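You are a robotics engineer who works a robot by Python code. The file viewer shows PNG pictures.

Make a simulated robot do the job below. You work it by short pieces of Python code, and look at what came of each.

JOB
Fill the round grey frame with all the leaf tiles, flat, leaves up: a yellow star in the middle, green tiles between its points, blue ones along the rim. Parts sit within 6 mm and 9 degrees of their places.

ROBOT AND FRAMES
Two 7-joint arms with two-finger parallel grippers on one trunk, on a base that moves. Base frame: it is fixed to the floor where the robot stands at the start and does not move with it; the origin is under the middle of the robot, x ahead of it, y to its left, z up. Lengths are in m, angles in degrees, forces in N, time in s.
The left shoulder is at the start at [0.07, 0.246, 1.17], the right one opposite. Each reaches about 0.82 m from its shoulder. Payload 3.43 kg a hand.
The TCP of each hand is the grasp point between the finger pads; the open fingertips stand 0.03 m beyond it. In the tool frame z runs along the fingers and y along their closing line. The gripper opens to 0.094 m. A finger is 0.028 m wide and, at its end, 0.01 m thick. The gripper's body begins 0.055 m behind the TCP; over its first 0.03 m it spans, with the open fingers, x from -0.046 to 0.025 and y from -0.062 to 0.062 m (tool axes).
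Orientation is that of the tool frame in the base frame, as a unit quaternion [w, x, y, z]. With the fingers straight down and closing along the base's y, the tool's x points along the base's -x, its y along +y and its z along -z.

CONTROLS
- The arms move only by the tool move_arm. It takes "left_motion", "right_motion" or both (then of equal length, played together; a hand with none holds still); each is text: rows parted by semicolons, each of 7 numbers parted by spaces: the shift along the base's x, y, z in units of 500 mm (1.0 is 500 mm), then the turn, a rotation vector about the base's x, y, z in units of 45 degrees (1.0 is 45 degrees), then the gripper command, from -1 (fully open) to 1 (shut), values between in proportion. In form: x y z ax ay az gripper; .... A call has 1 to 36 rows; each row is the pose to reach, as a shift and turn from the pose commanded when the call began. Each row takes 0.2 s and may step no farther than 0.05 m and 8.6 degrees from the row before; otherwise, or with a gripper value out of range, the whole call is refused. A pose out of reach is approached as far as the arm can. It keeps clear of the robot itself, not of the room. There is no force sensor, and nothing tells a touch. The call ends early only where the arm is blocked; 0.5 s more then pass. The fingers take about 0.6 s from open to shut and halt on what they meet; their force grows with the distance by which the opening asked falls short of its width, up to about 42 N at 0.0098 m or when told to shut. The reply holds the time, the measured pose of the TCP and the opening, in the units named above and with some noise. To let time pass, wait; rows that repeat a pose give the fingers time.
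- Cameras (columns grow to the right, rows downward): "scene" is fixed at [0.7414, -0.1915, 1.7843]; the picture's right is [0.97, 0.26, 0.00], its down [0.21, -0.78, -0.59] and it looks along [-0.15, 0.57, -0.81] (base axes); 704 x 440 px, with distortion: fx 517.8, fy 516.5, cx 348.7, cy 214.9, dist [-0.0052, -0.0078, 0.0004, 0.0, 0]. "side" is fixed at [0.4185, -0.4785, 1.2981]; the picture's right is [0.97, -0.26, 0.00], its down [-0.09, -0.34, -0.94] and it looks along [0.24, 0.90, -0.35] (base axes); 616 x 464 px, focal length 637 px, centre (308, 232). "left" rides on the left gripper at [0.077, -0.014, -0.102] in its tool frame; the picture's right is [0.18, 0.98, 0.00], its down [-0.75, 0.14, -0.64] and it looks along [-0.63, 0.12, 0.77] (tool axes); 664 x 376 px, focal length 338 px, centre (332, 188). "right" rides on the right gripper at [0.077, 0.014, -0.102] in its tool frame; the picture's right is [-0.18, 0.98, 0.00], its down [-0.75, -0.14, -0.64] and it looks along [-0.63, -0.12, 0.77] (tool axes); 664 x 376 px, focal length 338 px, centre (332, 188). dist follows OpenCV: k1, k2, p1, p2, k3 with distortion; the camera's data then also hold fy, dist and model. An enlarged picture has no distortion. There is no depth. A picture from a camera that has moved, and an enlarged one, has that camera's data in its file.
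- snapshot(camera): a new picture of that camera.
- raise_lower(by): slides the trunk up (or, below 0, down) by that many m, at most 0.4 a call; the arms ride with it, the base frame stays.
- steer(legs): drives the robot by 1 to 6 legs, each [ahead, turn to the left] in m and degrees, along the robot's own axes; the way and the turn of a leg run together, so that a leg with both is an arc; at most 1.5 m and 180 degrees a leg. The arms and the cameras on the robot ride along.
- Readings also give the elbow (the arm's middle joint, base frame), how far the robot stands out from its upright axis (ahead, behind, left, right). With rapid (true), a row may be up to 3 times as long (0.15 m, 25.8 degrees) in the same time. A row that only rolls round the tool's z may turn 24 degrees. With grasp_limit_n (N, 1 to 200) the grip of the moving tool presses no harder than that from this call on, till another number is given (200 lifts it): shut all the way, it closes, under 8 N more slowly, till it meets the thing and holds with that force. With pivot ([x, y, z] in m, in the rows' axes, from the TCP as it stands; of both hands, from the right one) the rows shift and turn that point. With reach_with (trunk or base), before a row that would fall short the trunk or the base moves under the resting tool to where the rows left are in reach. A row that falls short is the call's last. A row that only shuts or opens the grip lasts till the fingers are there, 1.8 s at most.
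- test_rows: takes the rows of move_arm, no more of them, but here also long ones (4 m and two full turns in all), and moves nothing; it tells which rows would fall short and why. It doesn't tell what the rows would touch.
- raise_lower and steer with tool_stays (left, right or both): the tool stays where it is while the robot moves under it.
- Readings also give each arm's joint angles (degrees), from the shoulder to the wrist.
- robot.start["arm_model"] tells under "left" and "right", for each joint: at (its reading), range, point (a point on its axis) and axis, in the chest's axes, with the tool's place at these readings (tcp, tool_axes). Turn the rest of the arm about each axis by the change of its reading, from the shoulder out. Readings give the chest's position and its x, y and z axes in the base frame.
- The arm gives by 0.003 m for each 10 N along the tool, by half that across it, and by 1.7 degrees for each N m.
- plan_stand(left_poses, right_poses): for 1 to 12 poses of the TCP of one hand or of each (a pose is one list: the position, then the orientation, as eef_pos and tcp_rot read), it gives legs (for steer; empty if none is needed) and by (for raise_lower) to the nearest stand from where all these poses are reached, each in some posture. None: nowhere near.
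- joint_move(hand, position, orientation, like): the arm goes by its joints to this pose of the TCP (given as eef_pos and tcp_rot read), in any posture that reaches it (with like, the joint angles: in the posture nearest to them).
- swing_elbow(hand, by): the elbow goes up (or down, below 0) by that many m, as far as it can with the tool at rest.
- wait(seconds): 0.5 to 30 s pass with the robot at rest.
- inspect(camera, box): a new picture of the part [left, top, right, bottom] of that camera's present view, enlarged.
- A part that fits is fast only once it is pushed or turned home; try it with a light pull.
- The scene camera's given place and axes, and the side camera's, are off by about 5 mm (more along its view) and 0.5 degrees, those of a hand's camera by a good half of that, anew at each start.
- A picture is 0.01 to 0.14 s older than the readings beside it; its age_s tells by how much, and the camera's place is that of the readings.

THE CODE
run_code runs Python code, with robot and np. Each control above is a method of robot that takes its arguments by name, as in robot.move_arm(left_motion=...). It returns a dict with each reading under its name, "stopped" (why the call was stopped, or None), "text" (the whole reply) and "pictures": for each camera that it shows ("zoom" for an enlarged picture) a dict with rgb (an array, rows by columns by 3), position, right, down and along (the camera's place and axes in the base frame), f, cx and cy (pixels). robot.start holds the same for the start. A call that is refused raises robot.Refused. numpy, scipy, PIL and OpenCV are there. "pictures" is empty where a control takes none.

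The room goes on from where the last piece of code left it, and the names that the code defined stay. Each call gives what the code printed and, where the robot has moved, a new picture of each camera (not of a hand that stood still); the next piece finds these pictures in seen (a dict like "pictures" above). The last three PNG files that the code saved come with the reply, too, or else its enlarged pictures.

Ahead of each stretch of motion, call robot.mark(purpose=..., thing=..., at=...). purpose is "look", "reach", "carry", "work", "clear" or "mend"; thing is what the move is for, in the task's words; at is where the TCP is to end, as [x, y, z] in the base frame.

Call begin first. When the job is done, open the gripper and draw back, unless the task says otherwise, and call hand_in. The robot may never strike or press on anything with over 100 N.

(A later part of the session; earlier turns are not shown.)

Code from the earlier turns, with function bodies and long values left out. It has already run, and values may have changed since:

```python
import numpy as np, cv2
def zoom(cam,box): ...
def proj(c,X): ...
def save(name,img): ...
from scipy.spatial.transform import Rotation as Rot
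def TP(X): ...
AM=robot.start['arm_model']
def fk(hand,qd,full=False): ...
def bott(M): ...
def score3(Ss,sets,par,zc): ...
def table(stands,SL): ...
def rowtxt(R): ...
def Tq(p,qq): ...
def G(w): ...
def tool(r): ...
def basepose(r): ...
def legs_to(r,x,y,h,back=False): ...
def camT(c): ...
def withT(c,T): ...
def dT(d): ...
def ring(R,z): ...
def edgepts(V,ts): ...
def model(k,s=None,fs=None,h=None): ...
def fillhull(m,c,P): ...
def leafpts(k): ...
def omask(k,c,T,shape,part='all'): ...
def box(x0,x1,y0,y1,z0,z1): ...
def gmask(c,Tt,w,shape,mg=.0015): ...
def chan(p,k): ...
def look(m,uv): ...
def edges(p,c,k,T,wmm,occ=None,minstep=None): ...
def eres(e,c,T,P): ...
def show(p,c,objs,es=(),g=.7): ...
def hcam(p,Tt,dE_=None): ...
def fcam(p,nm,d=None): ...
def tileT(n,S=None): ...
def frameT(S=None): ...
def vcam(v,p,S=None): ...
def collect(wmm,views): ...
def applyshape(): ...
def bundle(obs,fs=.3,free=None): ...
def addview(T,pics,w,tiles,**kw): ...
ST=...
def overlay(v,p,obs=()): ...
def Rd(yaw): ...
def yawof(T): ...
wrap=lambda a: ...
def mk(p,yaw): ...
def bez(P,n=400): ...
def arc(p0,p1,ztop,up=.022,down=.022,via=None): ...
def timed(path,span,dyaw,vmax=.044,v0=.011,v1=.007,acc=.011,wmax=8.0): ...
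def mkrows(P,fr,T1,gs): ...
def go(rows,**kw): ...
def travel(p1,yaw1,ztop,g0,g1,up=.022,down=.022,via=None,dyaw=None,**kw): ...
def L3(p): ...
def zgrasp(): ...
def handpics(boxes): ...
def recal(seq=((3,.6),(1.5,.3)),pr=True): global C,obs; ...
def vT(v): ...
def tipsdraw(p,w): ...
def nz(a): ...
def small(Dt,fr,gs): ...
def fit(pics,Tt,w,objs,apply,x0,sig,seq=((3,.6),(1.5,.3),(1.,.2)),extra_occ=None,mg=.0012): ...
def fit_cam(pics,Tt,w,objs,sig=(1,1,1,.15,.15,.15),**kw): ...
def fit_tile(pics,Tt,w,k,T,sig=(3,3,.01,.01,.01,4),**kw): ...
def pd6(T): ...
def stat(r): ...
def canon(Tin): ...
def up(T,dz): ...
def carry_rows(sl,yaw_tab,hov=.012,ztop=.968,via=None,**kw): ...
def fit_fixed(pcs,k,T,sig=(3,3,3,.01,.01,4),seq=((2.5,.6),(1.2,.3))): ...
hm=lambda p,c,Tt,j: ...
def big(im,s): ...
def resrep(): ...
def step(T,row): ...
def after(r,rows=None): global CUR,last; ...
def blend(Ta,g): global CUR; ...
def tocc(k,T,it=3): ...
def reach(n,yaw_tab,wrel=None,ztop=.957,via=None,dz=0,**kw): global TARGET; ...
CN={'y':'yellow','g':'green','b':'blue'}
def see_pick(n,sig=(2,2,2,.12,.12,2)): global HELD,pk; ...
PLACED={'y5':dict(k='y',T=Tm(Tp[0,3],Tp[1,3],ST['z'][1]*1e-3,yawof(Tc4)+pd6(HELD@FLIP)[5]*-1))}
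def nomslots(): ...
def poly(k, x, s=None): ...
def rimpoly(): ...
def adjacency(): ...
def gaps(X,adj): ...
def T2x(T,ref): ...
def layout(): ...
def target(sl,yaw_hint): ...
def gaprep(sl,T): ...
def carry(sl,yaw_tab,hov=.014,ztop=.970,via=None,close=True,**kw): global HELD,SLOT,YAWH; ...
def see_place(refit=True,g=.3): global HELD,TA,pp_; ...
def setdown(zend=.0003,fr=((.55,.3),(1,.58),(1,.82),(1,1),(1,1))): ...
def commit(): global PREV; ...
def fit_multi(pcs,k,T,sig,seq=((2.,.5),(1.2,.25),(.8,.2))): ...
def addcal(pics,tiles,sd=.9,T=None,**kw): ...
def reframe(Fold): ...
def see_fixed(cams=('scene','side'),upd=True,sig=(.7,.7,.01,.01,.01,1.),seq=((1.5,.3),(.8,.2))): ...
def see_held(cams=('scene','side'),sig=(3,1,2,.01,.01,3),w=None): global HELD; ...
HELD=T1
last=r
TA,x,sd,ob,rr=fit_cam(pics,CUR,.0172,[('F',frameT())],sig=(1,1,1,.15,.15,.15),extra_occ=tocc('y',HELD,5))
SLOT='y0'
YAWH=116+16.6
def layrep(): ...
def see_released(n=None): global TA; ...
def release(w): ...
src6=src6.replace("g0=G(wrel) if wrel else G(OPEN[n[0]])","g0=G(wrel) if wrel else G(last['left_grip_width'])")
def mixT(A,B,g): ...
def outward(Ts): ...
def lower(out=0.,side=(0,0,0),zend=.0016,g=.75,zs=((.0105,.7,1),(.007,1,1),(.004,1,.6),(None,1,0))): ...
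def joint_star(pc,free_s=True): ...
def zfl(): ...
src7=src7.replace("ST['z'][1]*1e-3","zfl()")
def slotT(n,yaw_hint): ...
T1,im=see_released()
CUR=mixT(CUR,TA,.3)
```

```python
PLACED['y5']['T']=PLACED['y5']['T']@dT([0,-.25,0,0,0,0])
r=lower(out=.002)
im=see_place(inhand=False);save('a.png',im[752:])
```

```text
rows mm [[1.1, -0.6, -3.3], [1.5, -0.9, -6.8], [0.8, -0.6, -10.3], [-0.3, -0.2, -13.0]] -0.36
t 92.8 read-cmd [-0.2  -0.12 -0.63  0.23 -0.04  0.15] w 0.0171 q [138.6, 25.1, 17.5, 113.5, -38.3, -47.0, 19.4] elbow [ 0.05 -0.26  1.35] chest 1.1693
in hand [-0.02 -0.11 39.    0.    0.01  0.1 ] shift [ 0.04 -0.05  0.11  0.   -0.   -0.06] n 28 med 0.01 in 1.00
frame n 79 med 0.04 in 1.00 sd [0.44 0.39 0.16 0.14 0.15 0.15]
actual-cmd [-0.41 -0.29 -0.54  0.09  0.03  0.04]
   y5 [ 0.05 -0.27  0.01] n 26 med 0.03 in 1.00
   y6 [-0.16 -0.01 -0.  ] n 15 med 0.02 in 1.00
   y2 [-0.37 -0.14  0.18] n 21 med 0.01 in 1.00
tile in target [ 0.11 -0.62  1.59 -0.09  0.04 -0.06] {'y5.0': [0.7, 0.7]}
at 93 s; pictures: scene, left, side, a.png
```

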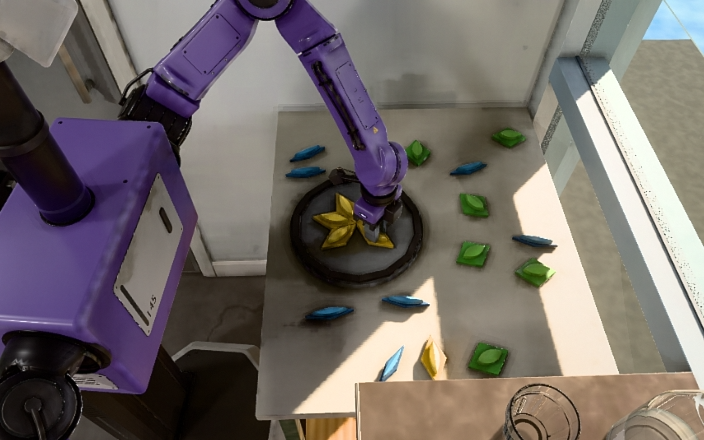

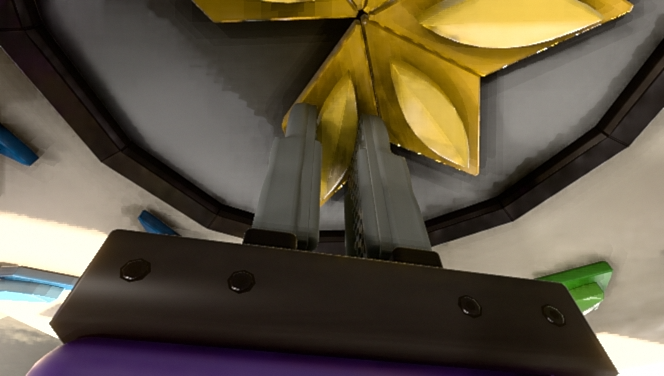

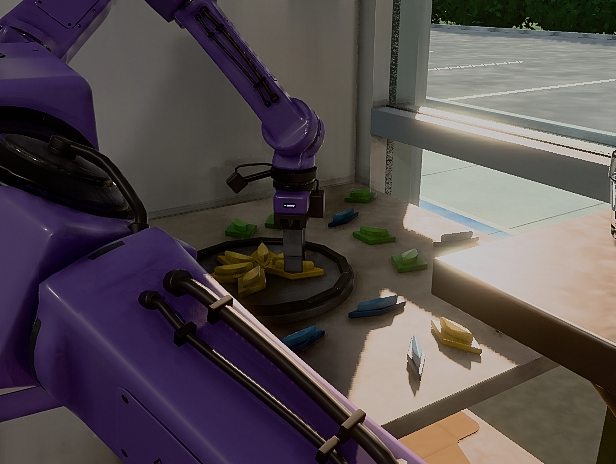

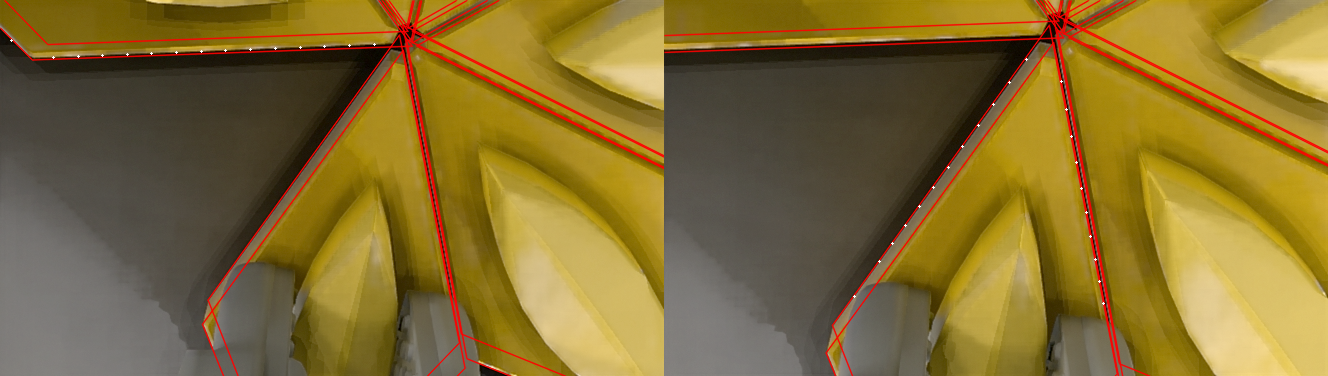

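```python
def release(w,zend=.0003,lat=1.):
    global TA
    Ts=target(SLOT,YAWH);Th=TA@HELD;d=Ts[:3,3]-Th[:3,3];d[:2]*=lat;d[2]=min(0,d[2]+zend)
    if np.linalg.norm(d[:2])<.0005: d[:2]=0
    if d[2]>-.0007 and not d[:2].any(): rows=[[0]*6+[G(w)]]
    else: rows=[list(d*[1,1,.5]/.5)+[0,0,0,1],list(d/.5)+[0,0,0,1],list(d/.5)+[0,0,0,G(w)]];TA=TA.copy();TA[:3,3]+=d;print('finish',(d*1e3).round(1))
    commit();robot.mark(purpose='clear' if len(rows)==1 else 'carry',thing=CN[SLOT[0]]+' leaf tile',at=L3(CUR[:3,3]+d));return go(rows)
release(.026);T1,im=see_released();PLACED[SLOT]['T']=T1
def see_table(n,sig=(3,3,.01,.01,.01,3),seq=((3,.5),(1.5,.3),(.8,.2))):
    T=tileT(n);u,v=proj(fcam(robot.start['pictures']['scene'],'scene'),T[:3,3])[0].astype(int);p=zoom('scene',[int(u-58),int(v-40),int(u+59),int(v+33)]);c=fcam(p,'scene')
    T1,x,ob,rr=fit_multi([(p,c,None)],n[0],T,sig,seq);print(n,x.round(2),stat(rr));return T1,show(p,c,[(n[0],T1)],[ob[0][2]],g=1.3)
T1,im=see_table('y6');save('a.png',big(im,1.5))
```

```text
finish [ 0.1  0.6 -1.3]
t 93.6 read-cmd [-0.22 -0.24 -0.12  0.23 -0.04  0.15] w 0.0259 q [138.4, 25.1, 17.5, 113.4, -38.3, -46.9, 19.3] elbow [ 0.06 -0.26  1.35] chest 1.1693
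hand moved [-0.33 -0.11 -0.13  0.06  0.02  0.03] n 73 med 0.04 in 0.99
released [-0.1   0.1   0.09  0.    0.   -0.18] [0.92 0.14 0.96] n 24 med 0.01 in 1.00
released [-0.    0.09  0.    0.    0.   -0.14] [0.25 0.11 0.01] n 24 med 0.01 in 1.00
y6 [-1.7  -1.19 -0.    0.    0.    1.73] n 40 med 0.02 in 1.00
at 94 s; pictures: scene, left, side, a.png
```

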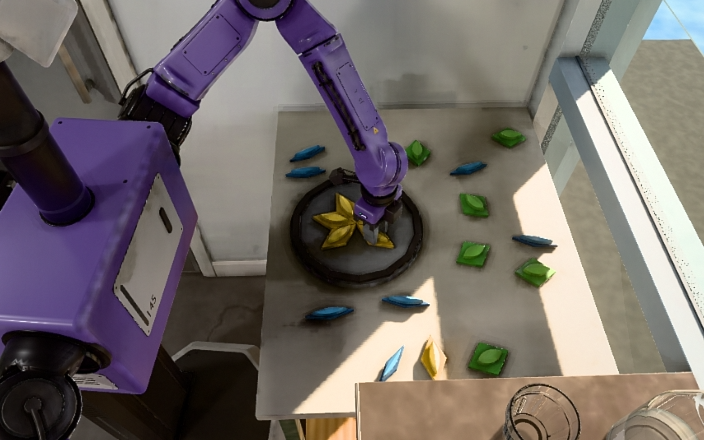

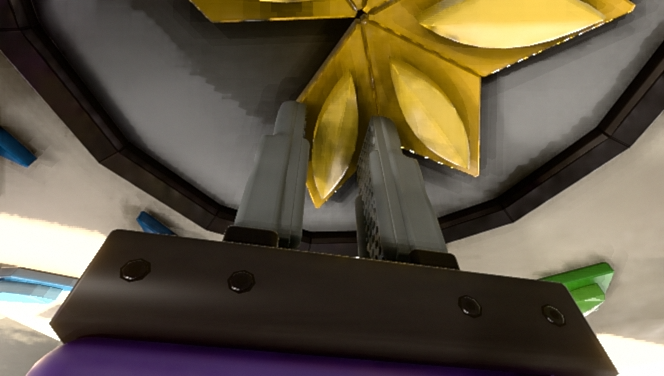

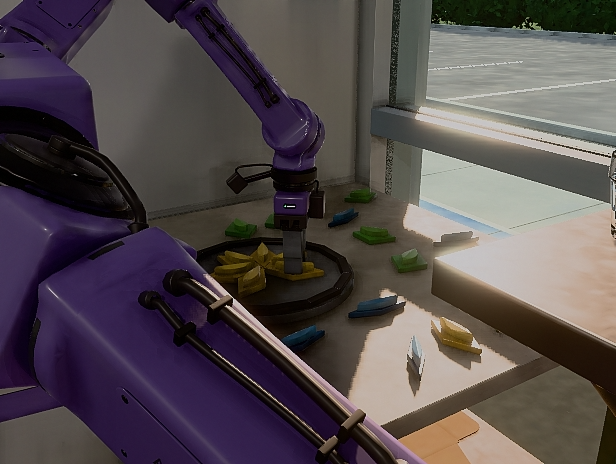

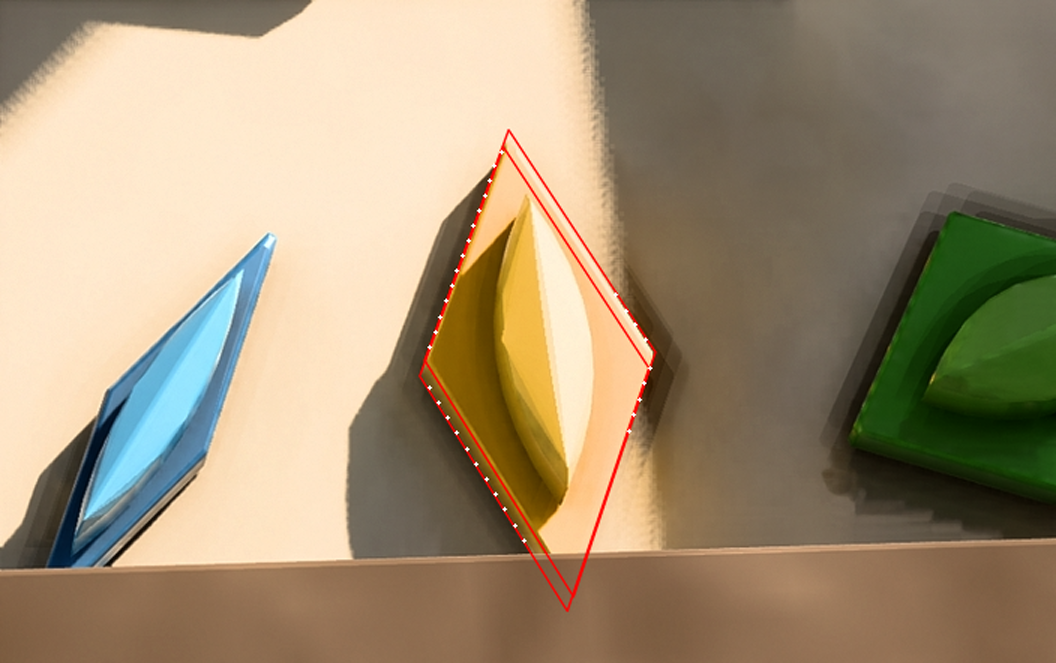

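```python
ST['t_y6']=T2x(T1,ST['t_y6']);CUR=mixT(CUR,TA,.3)
r=reach('y6',-90,dz=.0005)
save('a.png',see_pick('y6'))
o=see_fixed(cams=('scene',),upd=False)
```

```text
t 96.7 read-cmd [ 0.74 -0.3  -0.09  0.14  0.18 -0.18] w 0.0402 q [104.8, -7.6, 45.4, 55.8, -26.6, -75.6, -15.3] elbow [ 0.12 -0.44  1.22] chest 1.1674
y6 in tool [-0.52 -1.01 40.61  0.   -0.    0.55] sd [0.28 0.08 0.39] n 40 med 0.04 in 0.95
y5 [-0.01  0.02 -0.88] n 13 med 0.03 in 0.77 in slot [-1.61 -0.57 -1.11]
y6 [ 0.2   1.09 -0.25] n 19 med 0.09 in 0.84 in slot [-0.03  0.24 -0.45]
y0 [ 0.03 -0.02 -0.  ] n 52 med 0.03 in 1.00 in slot [-1.1  -0.12  0.17]
y1 [ 0.14  0.14 -0.  ] n 62 med 0.05 in 1.00 in slot [ 1.06  0.26 -0.14]
y2 [-0.01  0.31  0.14] n 132 med 0.06 in 1.00 in slot [ 1.41 -0.12 -0.02]
y4 [-0.29  0.46  0.01] n 88 med 0.03 in 0.93 in slot [-0.38  0.03 -0.28]
at 97 s; pictures: scene, left, side, a.png
```

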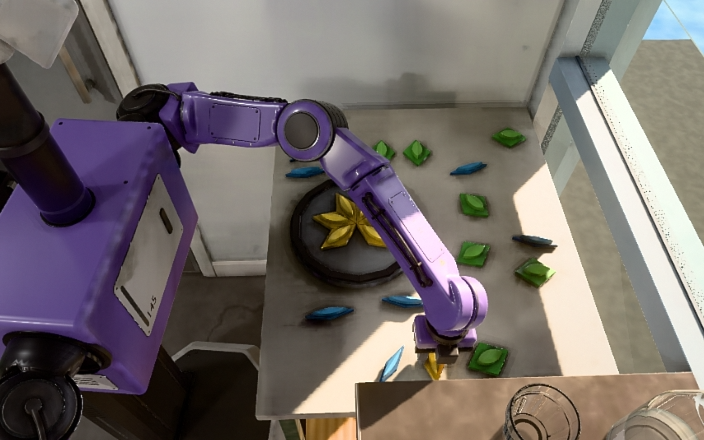

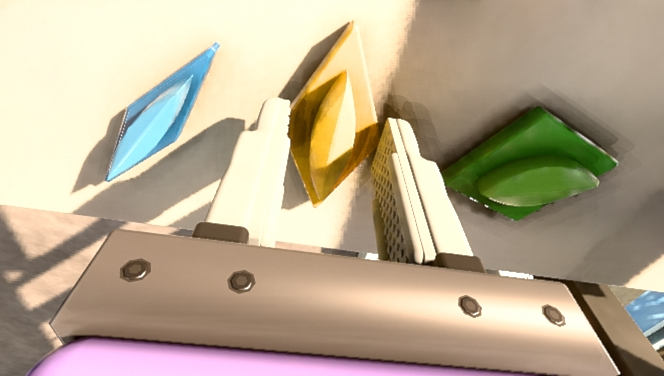

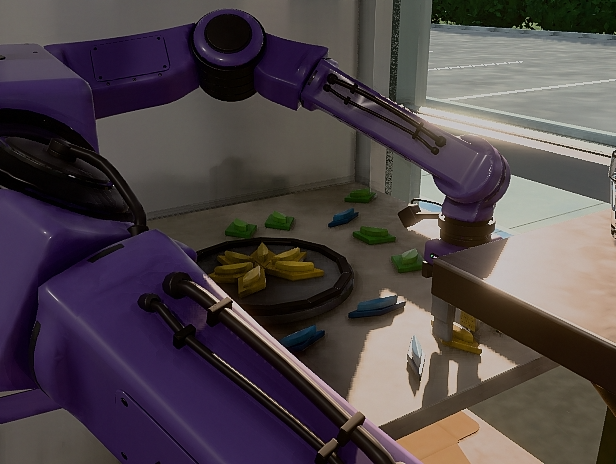

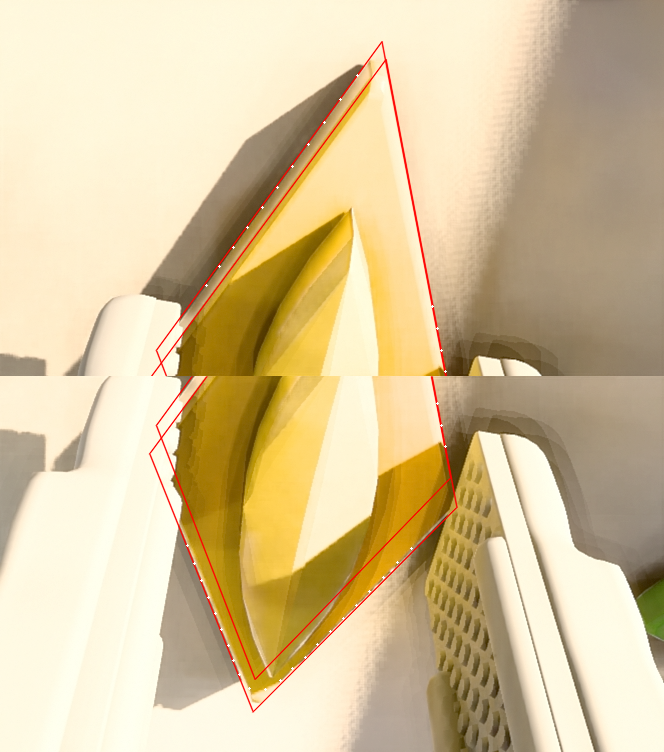

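```python
src7=src7.replace("via=None,close=True,**kw):","via=None,close=True,out=0.,**kw):").replace("    Tt=up(target(sl,YAWH),hov)@inv(HELD)\n","    Tt=up(target(sl,YAWH),hov);Tt[:3,3]+=outward(Tt)*out;Tt=Tt@inv(HELD)\n")
exec(src7)
r=carry('y3',-90,out=.003)
save('a.png',see_place())
```

```text
t 99.0 read-cmd [ 0.46 -0.07  0.41  0.16  0.02 -0.02] w 0.017 q [104.7, -7.6, 45.4, 55.8, -26.5, -75.4, -15.7] elbow [ 0.12 -0.44  1.22] chest 1.1674
t 102.0 read-cmd [-0.06 -0.28  0.62  0.16  0.02 -0.21] w 0.017 q [136.5, 37.5, 29.0, 121.7, -52.3, -59.4, -11.4] elbow [ 0.05 -0.2   1.32] chest 1.1704
in hand [ 0.46 -0.08 40.37  0.   -0.   -0.32] shift [-0.98 -0.08  0.24  0.   -0.    0.87] n 29 med 0.04 in 1.00
frame n 91 med 0.03 in 1.00 sd [0.44 0.41 0.17 0.14 0.14 0.14]
actual-cmd [-0.02  0.03  0.41  0.15 -0.02 -0.06]
   y5 [ 0.08 -0.18 -0.12] n 13 med 0.02 in 1.00
   y2 [-0.53  0.12 -0.07] n 55 med 0.05 in 1.00
   y4 [ 0.03 -0.06 -0.03] n 41 med 0.03 in 1.00
tile in target [ 2.06 -0.13 13.83 -0.16 -0.02  0.93] {'y2.0': [0.9, 0.3], 'y4.1': [1.2, 1.9]}
at 102 s; pictures: scene, left, side, a.png
```

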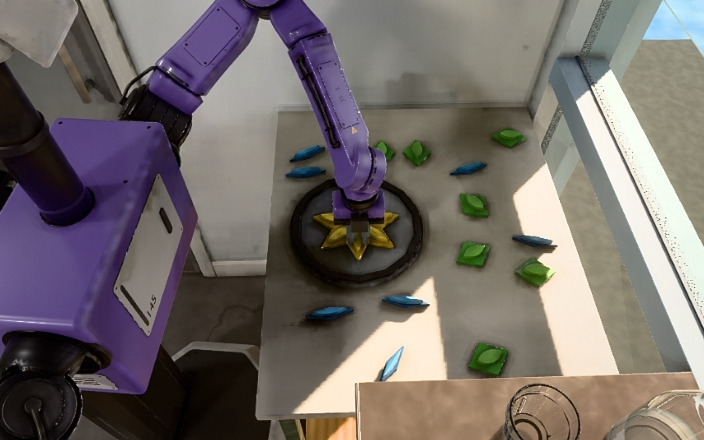

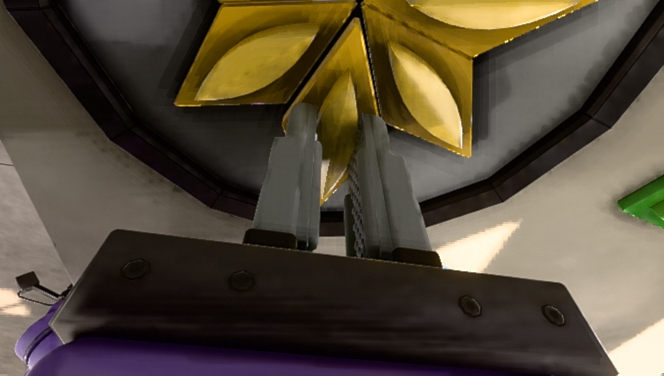

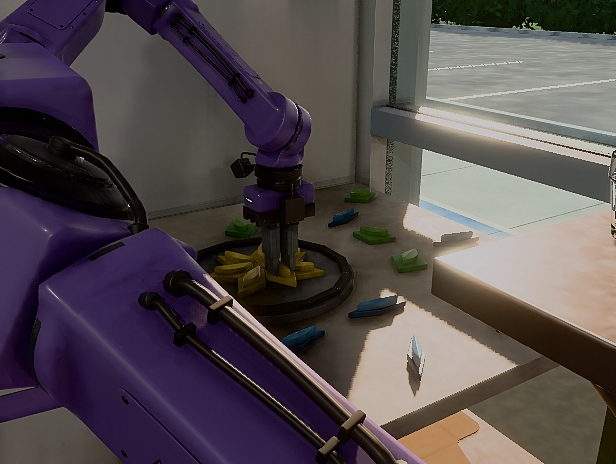

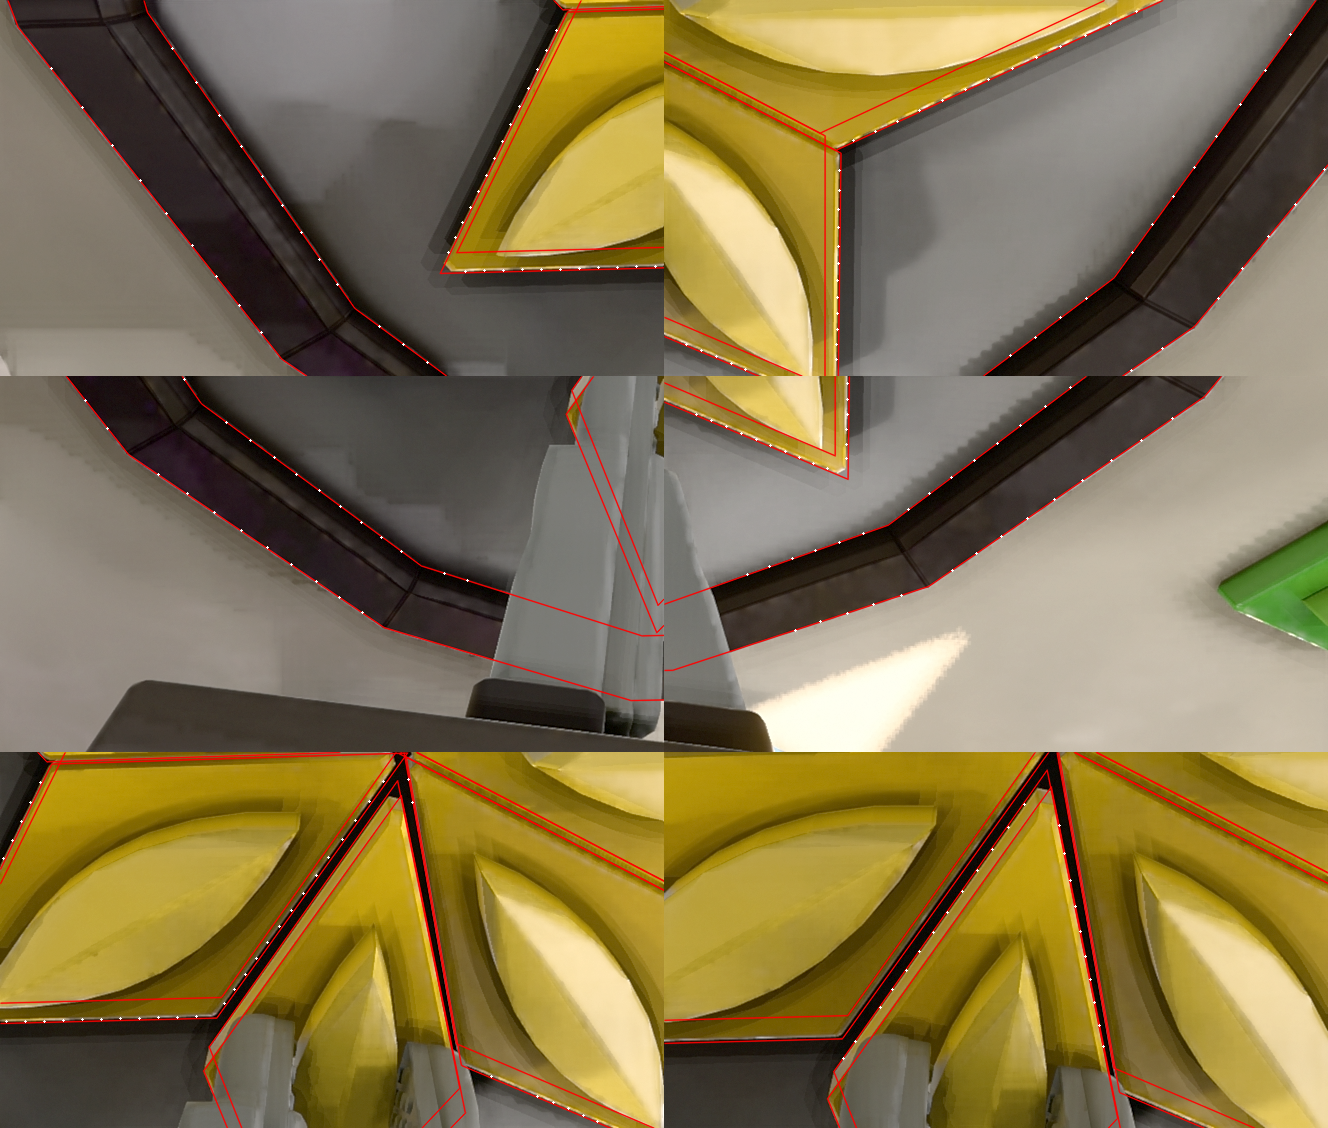

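```python
PLACED['y2']['T']=PLACED['y2']['T']@dT([-.4,.1,0,0,0,0])
r=lower(out=.003)
im=see_place(inhand=False);save('a.png',im[752:])
```

```text
rows mm [[0.2, -0.5, -3.3], [0.2, -0.7, -6.8], [-0.1, 0.5, -10.3], [-0.6, 2.2, -13.0]] -0.87
t 103.3 read-cmd [-1.02  0.12 -1.31  0.09 -0.07  0.07] w 0.017 q [134.7, 37.1, 28.5, 121.2, -54.3, -57.8, -12.3] elbow [ 0.05 -0.21  1.32] chest 1.1704
in hand [ 0.46 -0.08 40.37  0.   -0.   -0.32] shift [ 0.27 -0.07  0.04 -0.   -0.   -0.13] n 29 med 0.03 in 0.97
frame n 79 med 0.04 in 1.00 sd [0.43 0.4  0.16 0.14 0.15 0.15]
actual-cmd [-0.88  0.56 -0.32  0.12 -0.03  0.01]
   y5 [ 0.04 -0.08 -0.  ] n 14 med 0.02 in 1.00
   y2 [-0.21  0.01  0.12] n 50 med 0.02 in 1.00
   y4 [-0.03  0.02 -0.04] n 28 med 0.03 in 1.00
tile in target [ 0.88  0.54  1.54 -0.12 -0.03 -0.05] {'y2.0': [1.0, 1.2], 'y4.1': [0.2, 0.1]}
at 103 s; pictures: scene, left, side, a.png
```

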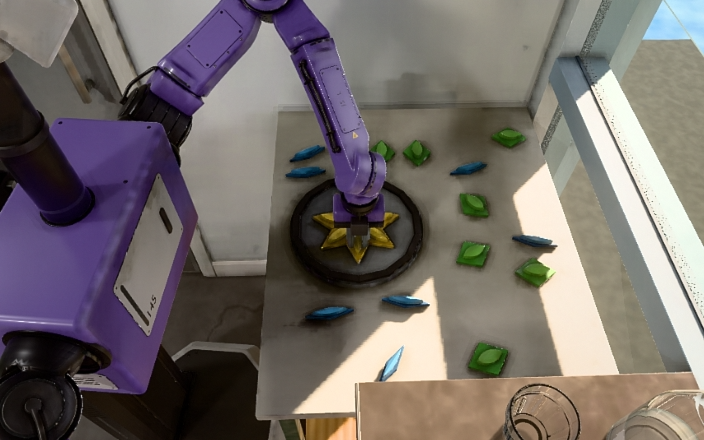

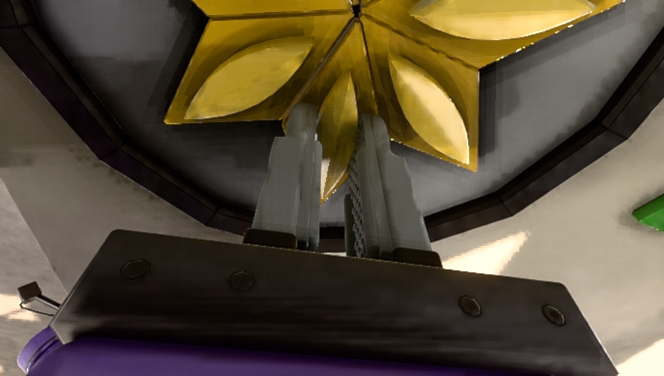

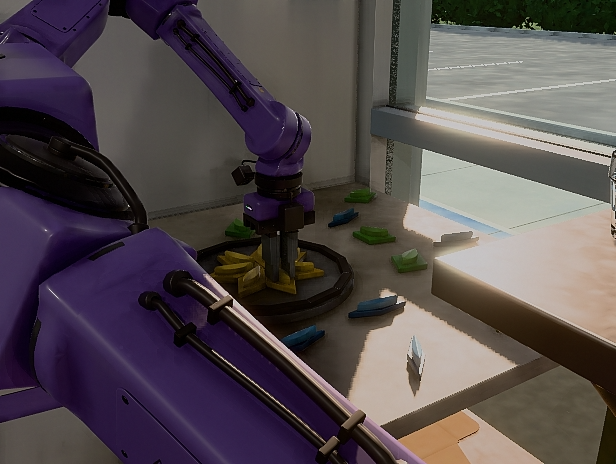

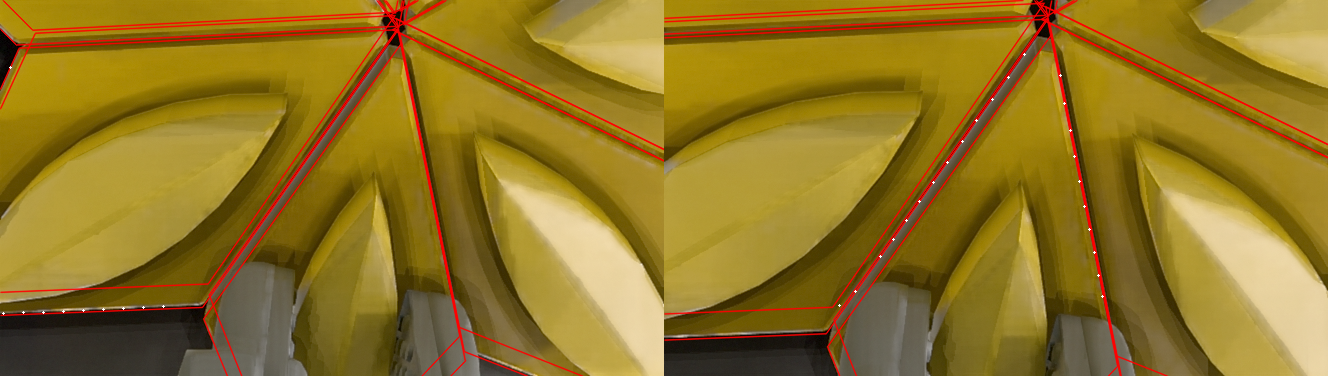

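```python
release(.026);T1,im=see_released();PLACED[SLOT]['T']=T1;CUR=mixT(CUR,TA,.3)
def simik(rows,r=None):
    r=r or last;qq=np.array(r['left_joint angles'],float);Rc=np.array(r['chest axes']).T;pc_=np.array(r['chest position']);P0,R0=fk('left',qq);out=[];prev=np.zeros(6)
    lim=np.array(AM['left']['range'],float)+[8,-8]
    for row in rows:
        for f in np.linspace(0,1,6)[1:]:
            a=prev+(np.array(row[:6])-prev)*f;Pd=P0+Rc.T@a[:3]*.5;Rd_=Rot.from_rotvec(Rc.T@np.radians(a[3:6]*45)).as_matrix()@R0
            for it in range(2):
                P,R_,pts,axs=fk('left',qq,True);J=np.r_[np.cross(axs,P-pts).T,axs.T];e=np.r_[Pd-P,Rot.from_matrix(Rd_@R_.T).as_rotvec()];W=np.ones(7)
                for _ in range(2):
                    dq=np.degrees(W*(J.T@np.linalg.solve((J*W)@J.T+1e-6*np.eye(6),e)));W[((qq+dq<lim[:,0])&(dq<0))|((qq+dq>lim[:,1])&(dq>0))]=.01
                qq=qq+dq
        prev=np.array(row[:6]);out.append(TP(pc_+Rc@fk('left',qq,True)[2][3]))
    return qq.round(0),np.array(out)
def preview(n,yaw_tab):
    t=ST['t_'+n];a=t[2]+180*np.round((yaw_tab+16.6-t[2])/180);rows=travel([t[0]*1e-3,t[1]*1e-3,.902],a,.957,0,0)
    qq,el=simik(rows);print(n,qq,'elbow end',el[-1].round(2),'max y',el[:,1].max().round(3),robot.test_rows(left_motion=rowtxt(rows))['text'])
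preview('g2',-93);preview('g1',-93);preview('g4',-51)
```

```text
finish [-0.8  0.7 -1.2]
t 104.0 read-cmd [-0.08  0.15  0.76  0.09 -0.07 -0.09] w 0.0263 q [134.8, 37.4, 28.1, 121.5, -54.7, -57.5, -12.3] elbow [ 0.05 -0.21  1.32] chest 1.1704
hand moved [ 0.7  -0.65  0.16  0.1   0.02  0.  ] n 75 med 0.03 in 1.00
released [ 0.06 -0.2   0.04 -0.   -0.   -0.02] [1.38 0.49 1.45] n 14 med 0.02 in 0.93
released [ 0.09 -0.18  0.    0.   -0.   -0.05] [0.25 0.36 0.01] n 14 med 0.02 in 0.93
g2 [118.  54.  29.  71. -39. -74. -65.] elbow end [ 0.04 -0.14  1.23] max y -0.132 every row is in reach
g1 [141.  69.  14.  95. -53. -74. -56.] elbow end [-0.03 -0.09  1.24] max y -0.091 every row is in reach
g4 [ 96.  19.  37.  31. -17. -85. -20.] elbow end [ 0.13 -0.3   1.18] max y -0.197 every row is in reach
at 104 s; pictures: scene, left, side, 518_zoom.png, 519_zoom.png, 520_zoom.png
```

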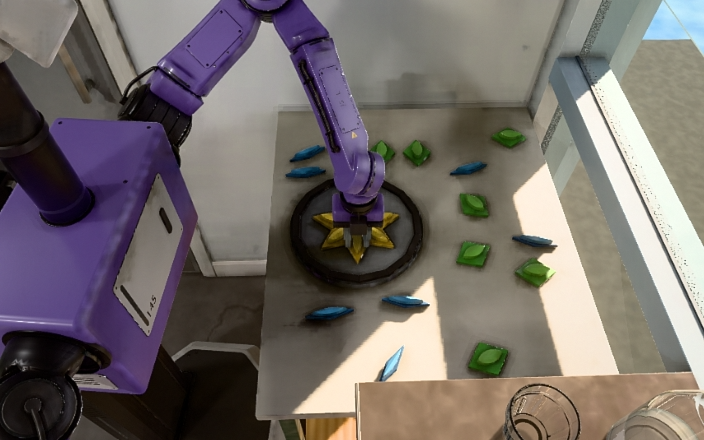

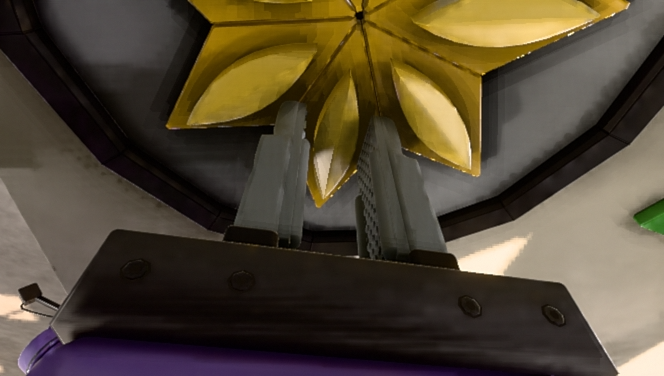

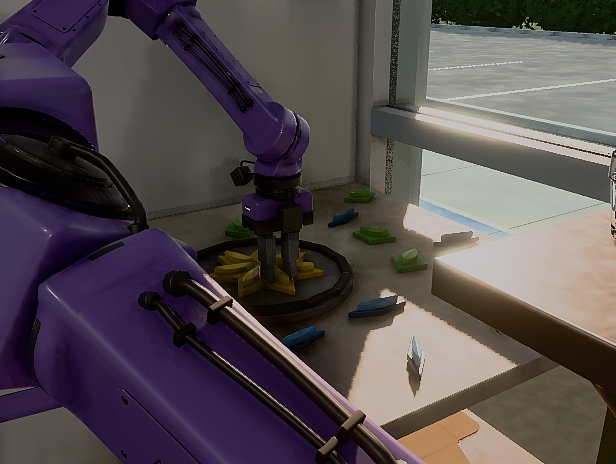

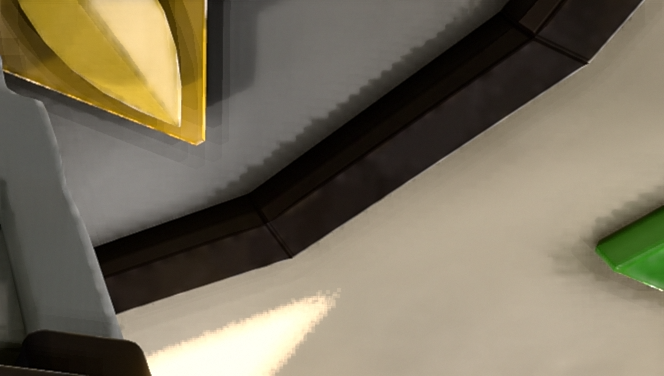

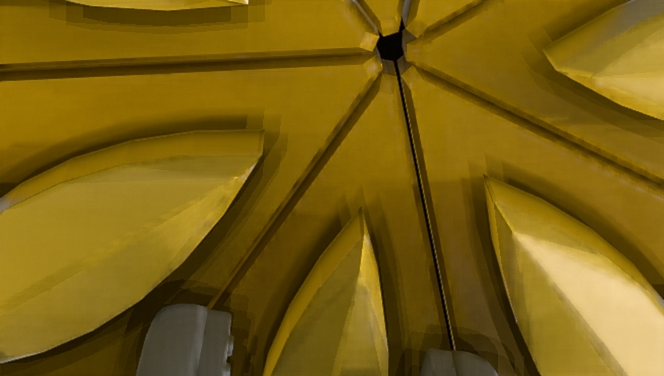

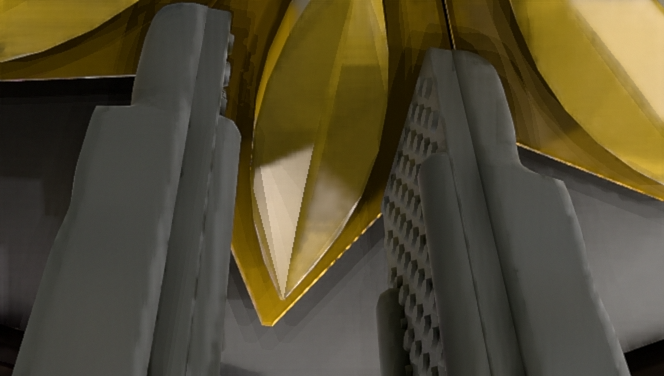

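```python
def chain(seq,q0=None,chest=None):
    r=last;qq=np.array(r['left_joint angles'] if q0 is None else q0,float)
    Rc,pc_=(np.array(r['chest axes']).T,np.array(r['chest position'])) if chest is None else chest
    lim=np.array(AM['left']['range'],float)+[8,-8];P,R_=fk('left',qq);p0=pc_+Rc@P;T=np.eye(4);T[:3,:3]=Rc@R_;y0=yawof(T);y0=y0+360*np.round((seq[0][1]+16.6-y0)/360)
    for n,yt in seq:
        p1=np.r_[nomslots()[n[1:]][:2],.925] if n[0]=='s' else np.r_[ST['t_'+n][:2]*1e-3,.91];y1=yt+16.6;my=-9;m6=99
        for f in np.linspace(0,1,41)[1:]:
            Pd=Rc.T@(p0+(p1-p0)*f+[0,0,.05*min(1,4*f,4*(1-f))]-pc_);Rd_=Rc.T@Rd(y0+(y1-y0)*f)
            for it in range(2):
                P,R_,pts,axs=fk('left',qq,True);J=np.r_[np.cross(axs,P-pts).T,axs.T];e=np.r_[Pd-P,Rot.from_matrix(Rd_@R_.T).as_rotvec()];W=np.ones(7)
                for _ in range(2):
                    dq=np.degrees(W*(J.T@np.linalg.solve((J*W)@J.T+1e-5*np.eye(6),e)));W[((qq+dq<lim[:,0])&(dq<0))|((qq+dq>lim[:,1])&(dq>0))]=.01
                qq=qq+dq
            el=TP(pc_+Rc@pts[3]);my=max(my,el[1]);m6=min(m6,abs(qq[5]))
        print('%4s'%n,yt,qq.round(0),'elbow',el.round(2),'max y %.2f min|j6| %.0f'%(my,m6));p0,y0=p1,y1
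    return qq
chain([('g4',-51),('sg3',-25),('g5',25),('sg0',0),('g2',87),('sg2',103),('g1',87),('sg1',52)]);print()
chain([('g4',-51),('sg2',-77),('g5',25),('sg3',-25),('g2',87),('sg0',0),('g1',87),('sg1',52)]);print()
chain([('g4',-51),('sg3',-25),('g5',25),('sg1',52),('g1',87),('sg2',103),('g2',87),('sg0',0)])
save('a.png',np.zeros((8,8,3),np.uint8))
```

```text
g4 -51 [ 97.  20.  37.  32. -17. -86. -19.] elbow [ 0.13 -0.3   1.18] max y -0.20 min|j6| 58
 sg3 -25 [146.  15.  20. 128. -39. -37.  43.] elbow [ 0.03 -0.3   1.39] max y -0.24 min|j6| 37
  g5 25 [106.   5.  21.  45.  -3. -75.  64.] elbow [ 0.13 -0.36  1.22] max y -0.29 min|j6| 39
 sg0 0 [154.  34.  -5. 122. -40. -42.  40.] elbow [-0.01 -0.2   1.37] max y -0.20 min|j6| 42
  g2 87 [125.  29.  -7.  71.   2. -59.  89.] elbow [ 0.08 -0.23  1.29] max y -0.20 min|j6| 43
 sg2 103 [158.  -2.   4. 141.   8. -19. 115.] elbow [-0.02 -0.38  1.43] max y -0.23 min|j6| 19
  g1 87 [140.  29. -18.  95.  -3. -45.  83.] elbow [ 0.04 -0.22  1.34] max y -0.22 min|j6| 21
 sg1 52 [157.   9. -10. 138.  -7. -22.  62.] elbow [-0.01 -0.31  1.42] max y -0.22 min|j6| 22

  g4 -51 [ 97.  20.  37.  32. -17. -86. -19.] elbow [ 0.13 -0.3   1.18] max y -0.20 min|j6| 58
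 sg2 -77 [150.  42.  15. 141. -64. -52.   8.] elbow [ 0.   -0.18  1.35] max y -0.17 min|j6| 52
  g5 25 [105.   6.  23.  45.  -5. -76.  65.] elbow [ 0.13 -0.36  1.22] max y -0.18 min|j6| 53
 sg3 -25 [145.  17.  21. 128. -41. -39.  45.] elbow [ 0.04 -0.29  1.38] max y -0.28 min|j6| 39
  g2 87 [125.  30.  -6.  71.   1. -59.  89.] elbow [ 0.08 -0.22  1.29] max y -0.22 min|j6| 39
 sg0 0 [154.  35.  -4. 122. -41. -43.  41.] elbow [-0.01 -0.2   1.37] max y -0.20 min|j6| 43
  g1 87 [141.  31. -17.  95.  -7. -45.  86.] elbow [ 0.04 -0.21  1.34] max y -0.20 min|j6| 44
 sg1 52 [157.   9. -10. 138.  -8. -22.  63.] elbow [-0.01 -0.31  1.42] max y -0.21 min|j6| 22

  g4 -51 [ 97.  20.  37.  32. -17. -86. -19.] elbow [ 0.13 -0.3   1.18] max y -0.20 min|j6| 58
 sg3 -25 [146.  15.  20. 128. -39. -37.  43.] elbow [ 0.03 -0.3   1.39] max y -0.24 min|j6| 37
  g5 25 [106.   5.  21.  45.  -3. -75.  64.] elbow [ 0.13 -0.36  1.22] max y -0.29 min|j6| 39
 sg1 52 [158.  14.  -9. 138. -22. -24.  76.] elbow [-0.02 -0.29  1.42] max y -0.28 min|j6| 24
  g1 87 [139.  25. -21.  95.   5. -44.  77.] elbow [ 0.05 -0.24  1.35] max y -0.24 min|j6| 25
 sg2 103 [158.  -8.   3. 141.  27. -21.  98.] elbow [-0.02 -0.41  1.43] max y -0.24 min|j6| 21
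  g2 87 [124.  22. -16.  71.  18. -58.  80.] elbow [ 0.09 -0.26  1.29] max y -0.26 min|j6| 22
 sg0 0 [152.  22.  -9. 122. -22. -34.  23.] elbow [ 0.01 -0.25  1.39] max y -0.25 min|j6| 34
at 104 s; pictures: a.png
```

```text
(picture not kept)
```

```python
src6=src6.replace("pk=[zoom('left',[230,0,450,124]),zoom('left',[230,100,450,224])]","pk=[zoom('left',[220,0,460,136]),zoom('left',[220,100,460,236])]");exec(src6)
src7=src7.replace("    if close: HELD[1,3]=0\n","    if close: HELD[1,3]=-.0002;HELD[:3,:3]=FLIP[:3,:3]\n");exec(src7)
r=reach('g4',-51,dz=.0005)
save('a.png',see_pick('g4'))
o=see_fixed(cams=('scene',),upd=False);save('b.png',o[1])
```

```text
t 106.9 read-cmd [ 0.01  0.51 -0.99  0.11 -0.03  0.03] w 0.0422 q [96.7, 19.0, 35.2, 31.4, -14.7, -84.8, -20.6] elbow [ 0.14 -0.3   1.18] chest 1.1705
g4 in tool [-0.41 -0.87 41.4  -0.    0.01 -0.06] sd [0.18 0.09 0.33] n 38 med 0.02 in 1.00
y5 [-0.01  0.28 -0.07] n 72 med 0.05 in 1.00 in slot [-1.62 -0.3  -0.3 ]
y6 [-0.02  0.05 -0.03] n 58 med 0.05 in 1.00 in slot [-0.25 -0.8  -0.23]
y0 [ 0.02 -0.01 -0.01] n 52 med 0.03 in 1.00 in slot [-1.11 -0.11  0.17]
y1 [0.14 0.15 0.  ] n 61 med 0.05 in 1.00 in slot [ 1.07  0.26 -0.13]
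y2 [0.37 0.34 0.06] n 79 med 0.05 in 1.00 in slot [ 1.39  0.01 -0.1 ]
y4 [-0.36  0.44 -0.01] n 82 med 0.04 in 1.00 in slot [-0.46  0.   -0.3 ]
y3 [-0.8  -0.03 -0.03] n 62 med 0.03 in 1.00 in slot [-0.89 -0.1  -0.42]
at 107 s; pictures: scene, left, side, a.png, b.png
```

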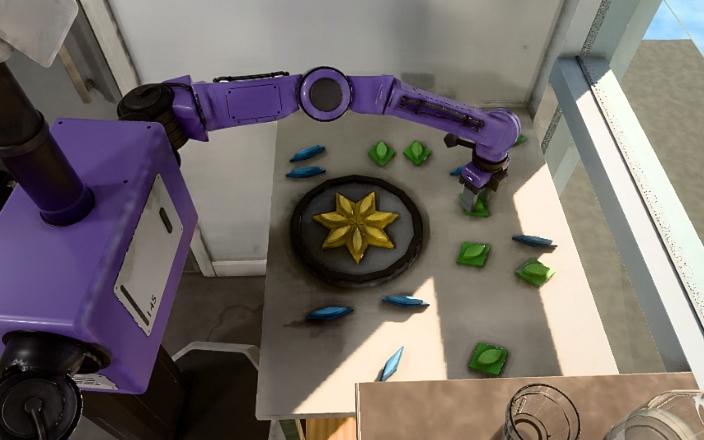

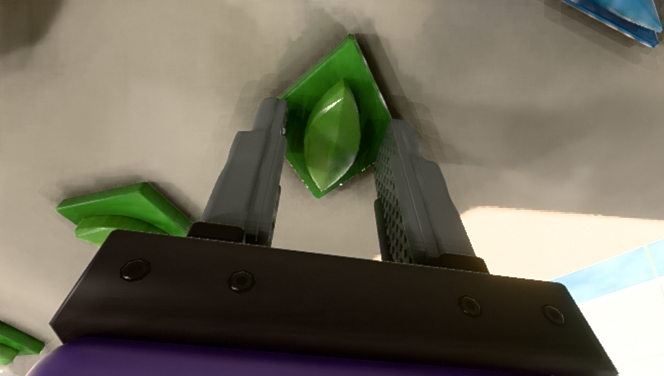

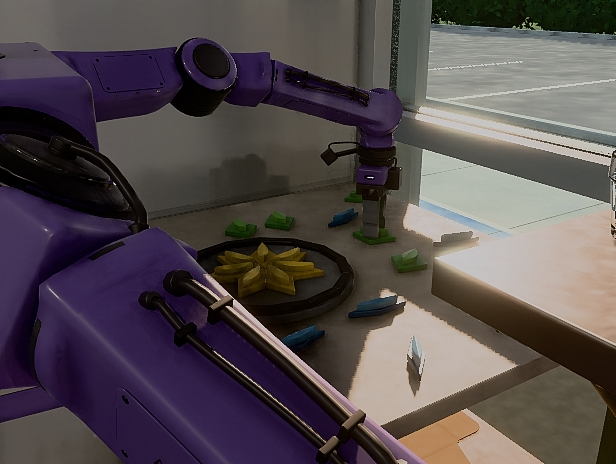

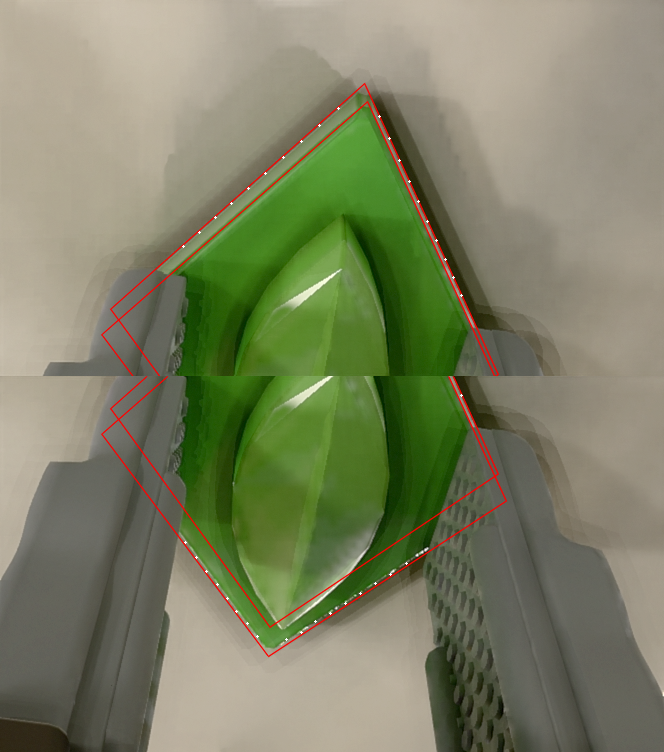

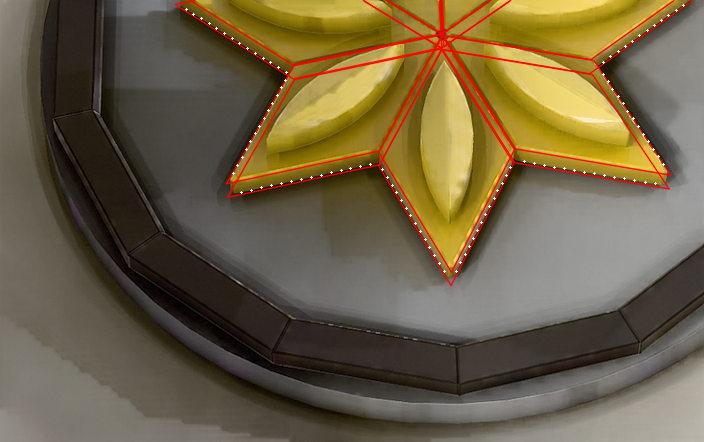

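```python
old={n:d['T'].copy() for n,d in PLACED.items()}
import io,contextlib
def upd_scene(g=.5,only=None,**kw):
    old={n:d['T'].copy() for n,d in PLACED.items()};o=see_fixed(cams=('scene',),upd=True,**kw)
    for n,d in PLACED.items(): d['T']=mixT(old[n],d['T'],g if only is None or n in only else 0)
    return o
with contextlib.redirect_stdout(io.StringIO()): upd_scene(.6)
layrep()
r=carry('g3',-25,out=.0008)
save('a.png',see_place())
```

```text
Rb [1.4 1.5 1.5 1.5 1.4 1.5 1.3 1.4 1.4 1.4 1.2 1.3 1.5 1.6]
bg [1.5 1.5 1.4 1.5 1.5 1.4 1.4 1.4 1.3 1.4 1.4 1.3 1.2 1.6]
gy [0.9 0.9 0.9 0.8 0.9 0.9 0.8 0.8 0.8 0.7 0.7 1.  0.8 0.6]
yy [-0.   0.8  0.2 -0.   0.4 -0.2 -0.3]
t 108.8 read-cmd [-0.24  0.68 -0.49  0.11 -0.03  0.03] w 0.0229 q [96.4, 18.8, 35.2, 30.9, -14.7, -84.9, -20.7] elbow [ 0.13 -0.3   1.18] chest 1.1705
t 112.2 read-cmd [ 1.83  1.46 -1.19  0.22 -0.13 -0.08] w 0.0229 q [147.4, 17.3, 20.4, 128.8, -39.0, -39.2, 42.9] elbow [ 0.03 -0.29  1.39] chest 1.1709
in hand [-0.21 -0.24 41.07 -0.   -0.   -0.08] shift [-0.21 -0.04  0.33  0.   -0.    0.08] n 33 med 0.02 in 1.00
frame n 50 med 0.18 in 0.88 sd [0.62 0.27 0.55 0.15 0.18 0.17]
actual-cmd [-1.35  1.39 -0.72  0.19  0.1  -0.02]
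tile in target [ 1.08  0.42 15.06 -0.19  0.1   0.1 ] {'y2.0': [1.1, 1.1], 'y3.1': [-0.1, -0.3]}
at 112 s; pictures: scene, left, side, a.png
```

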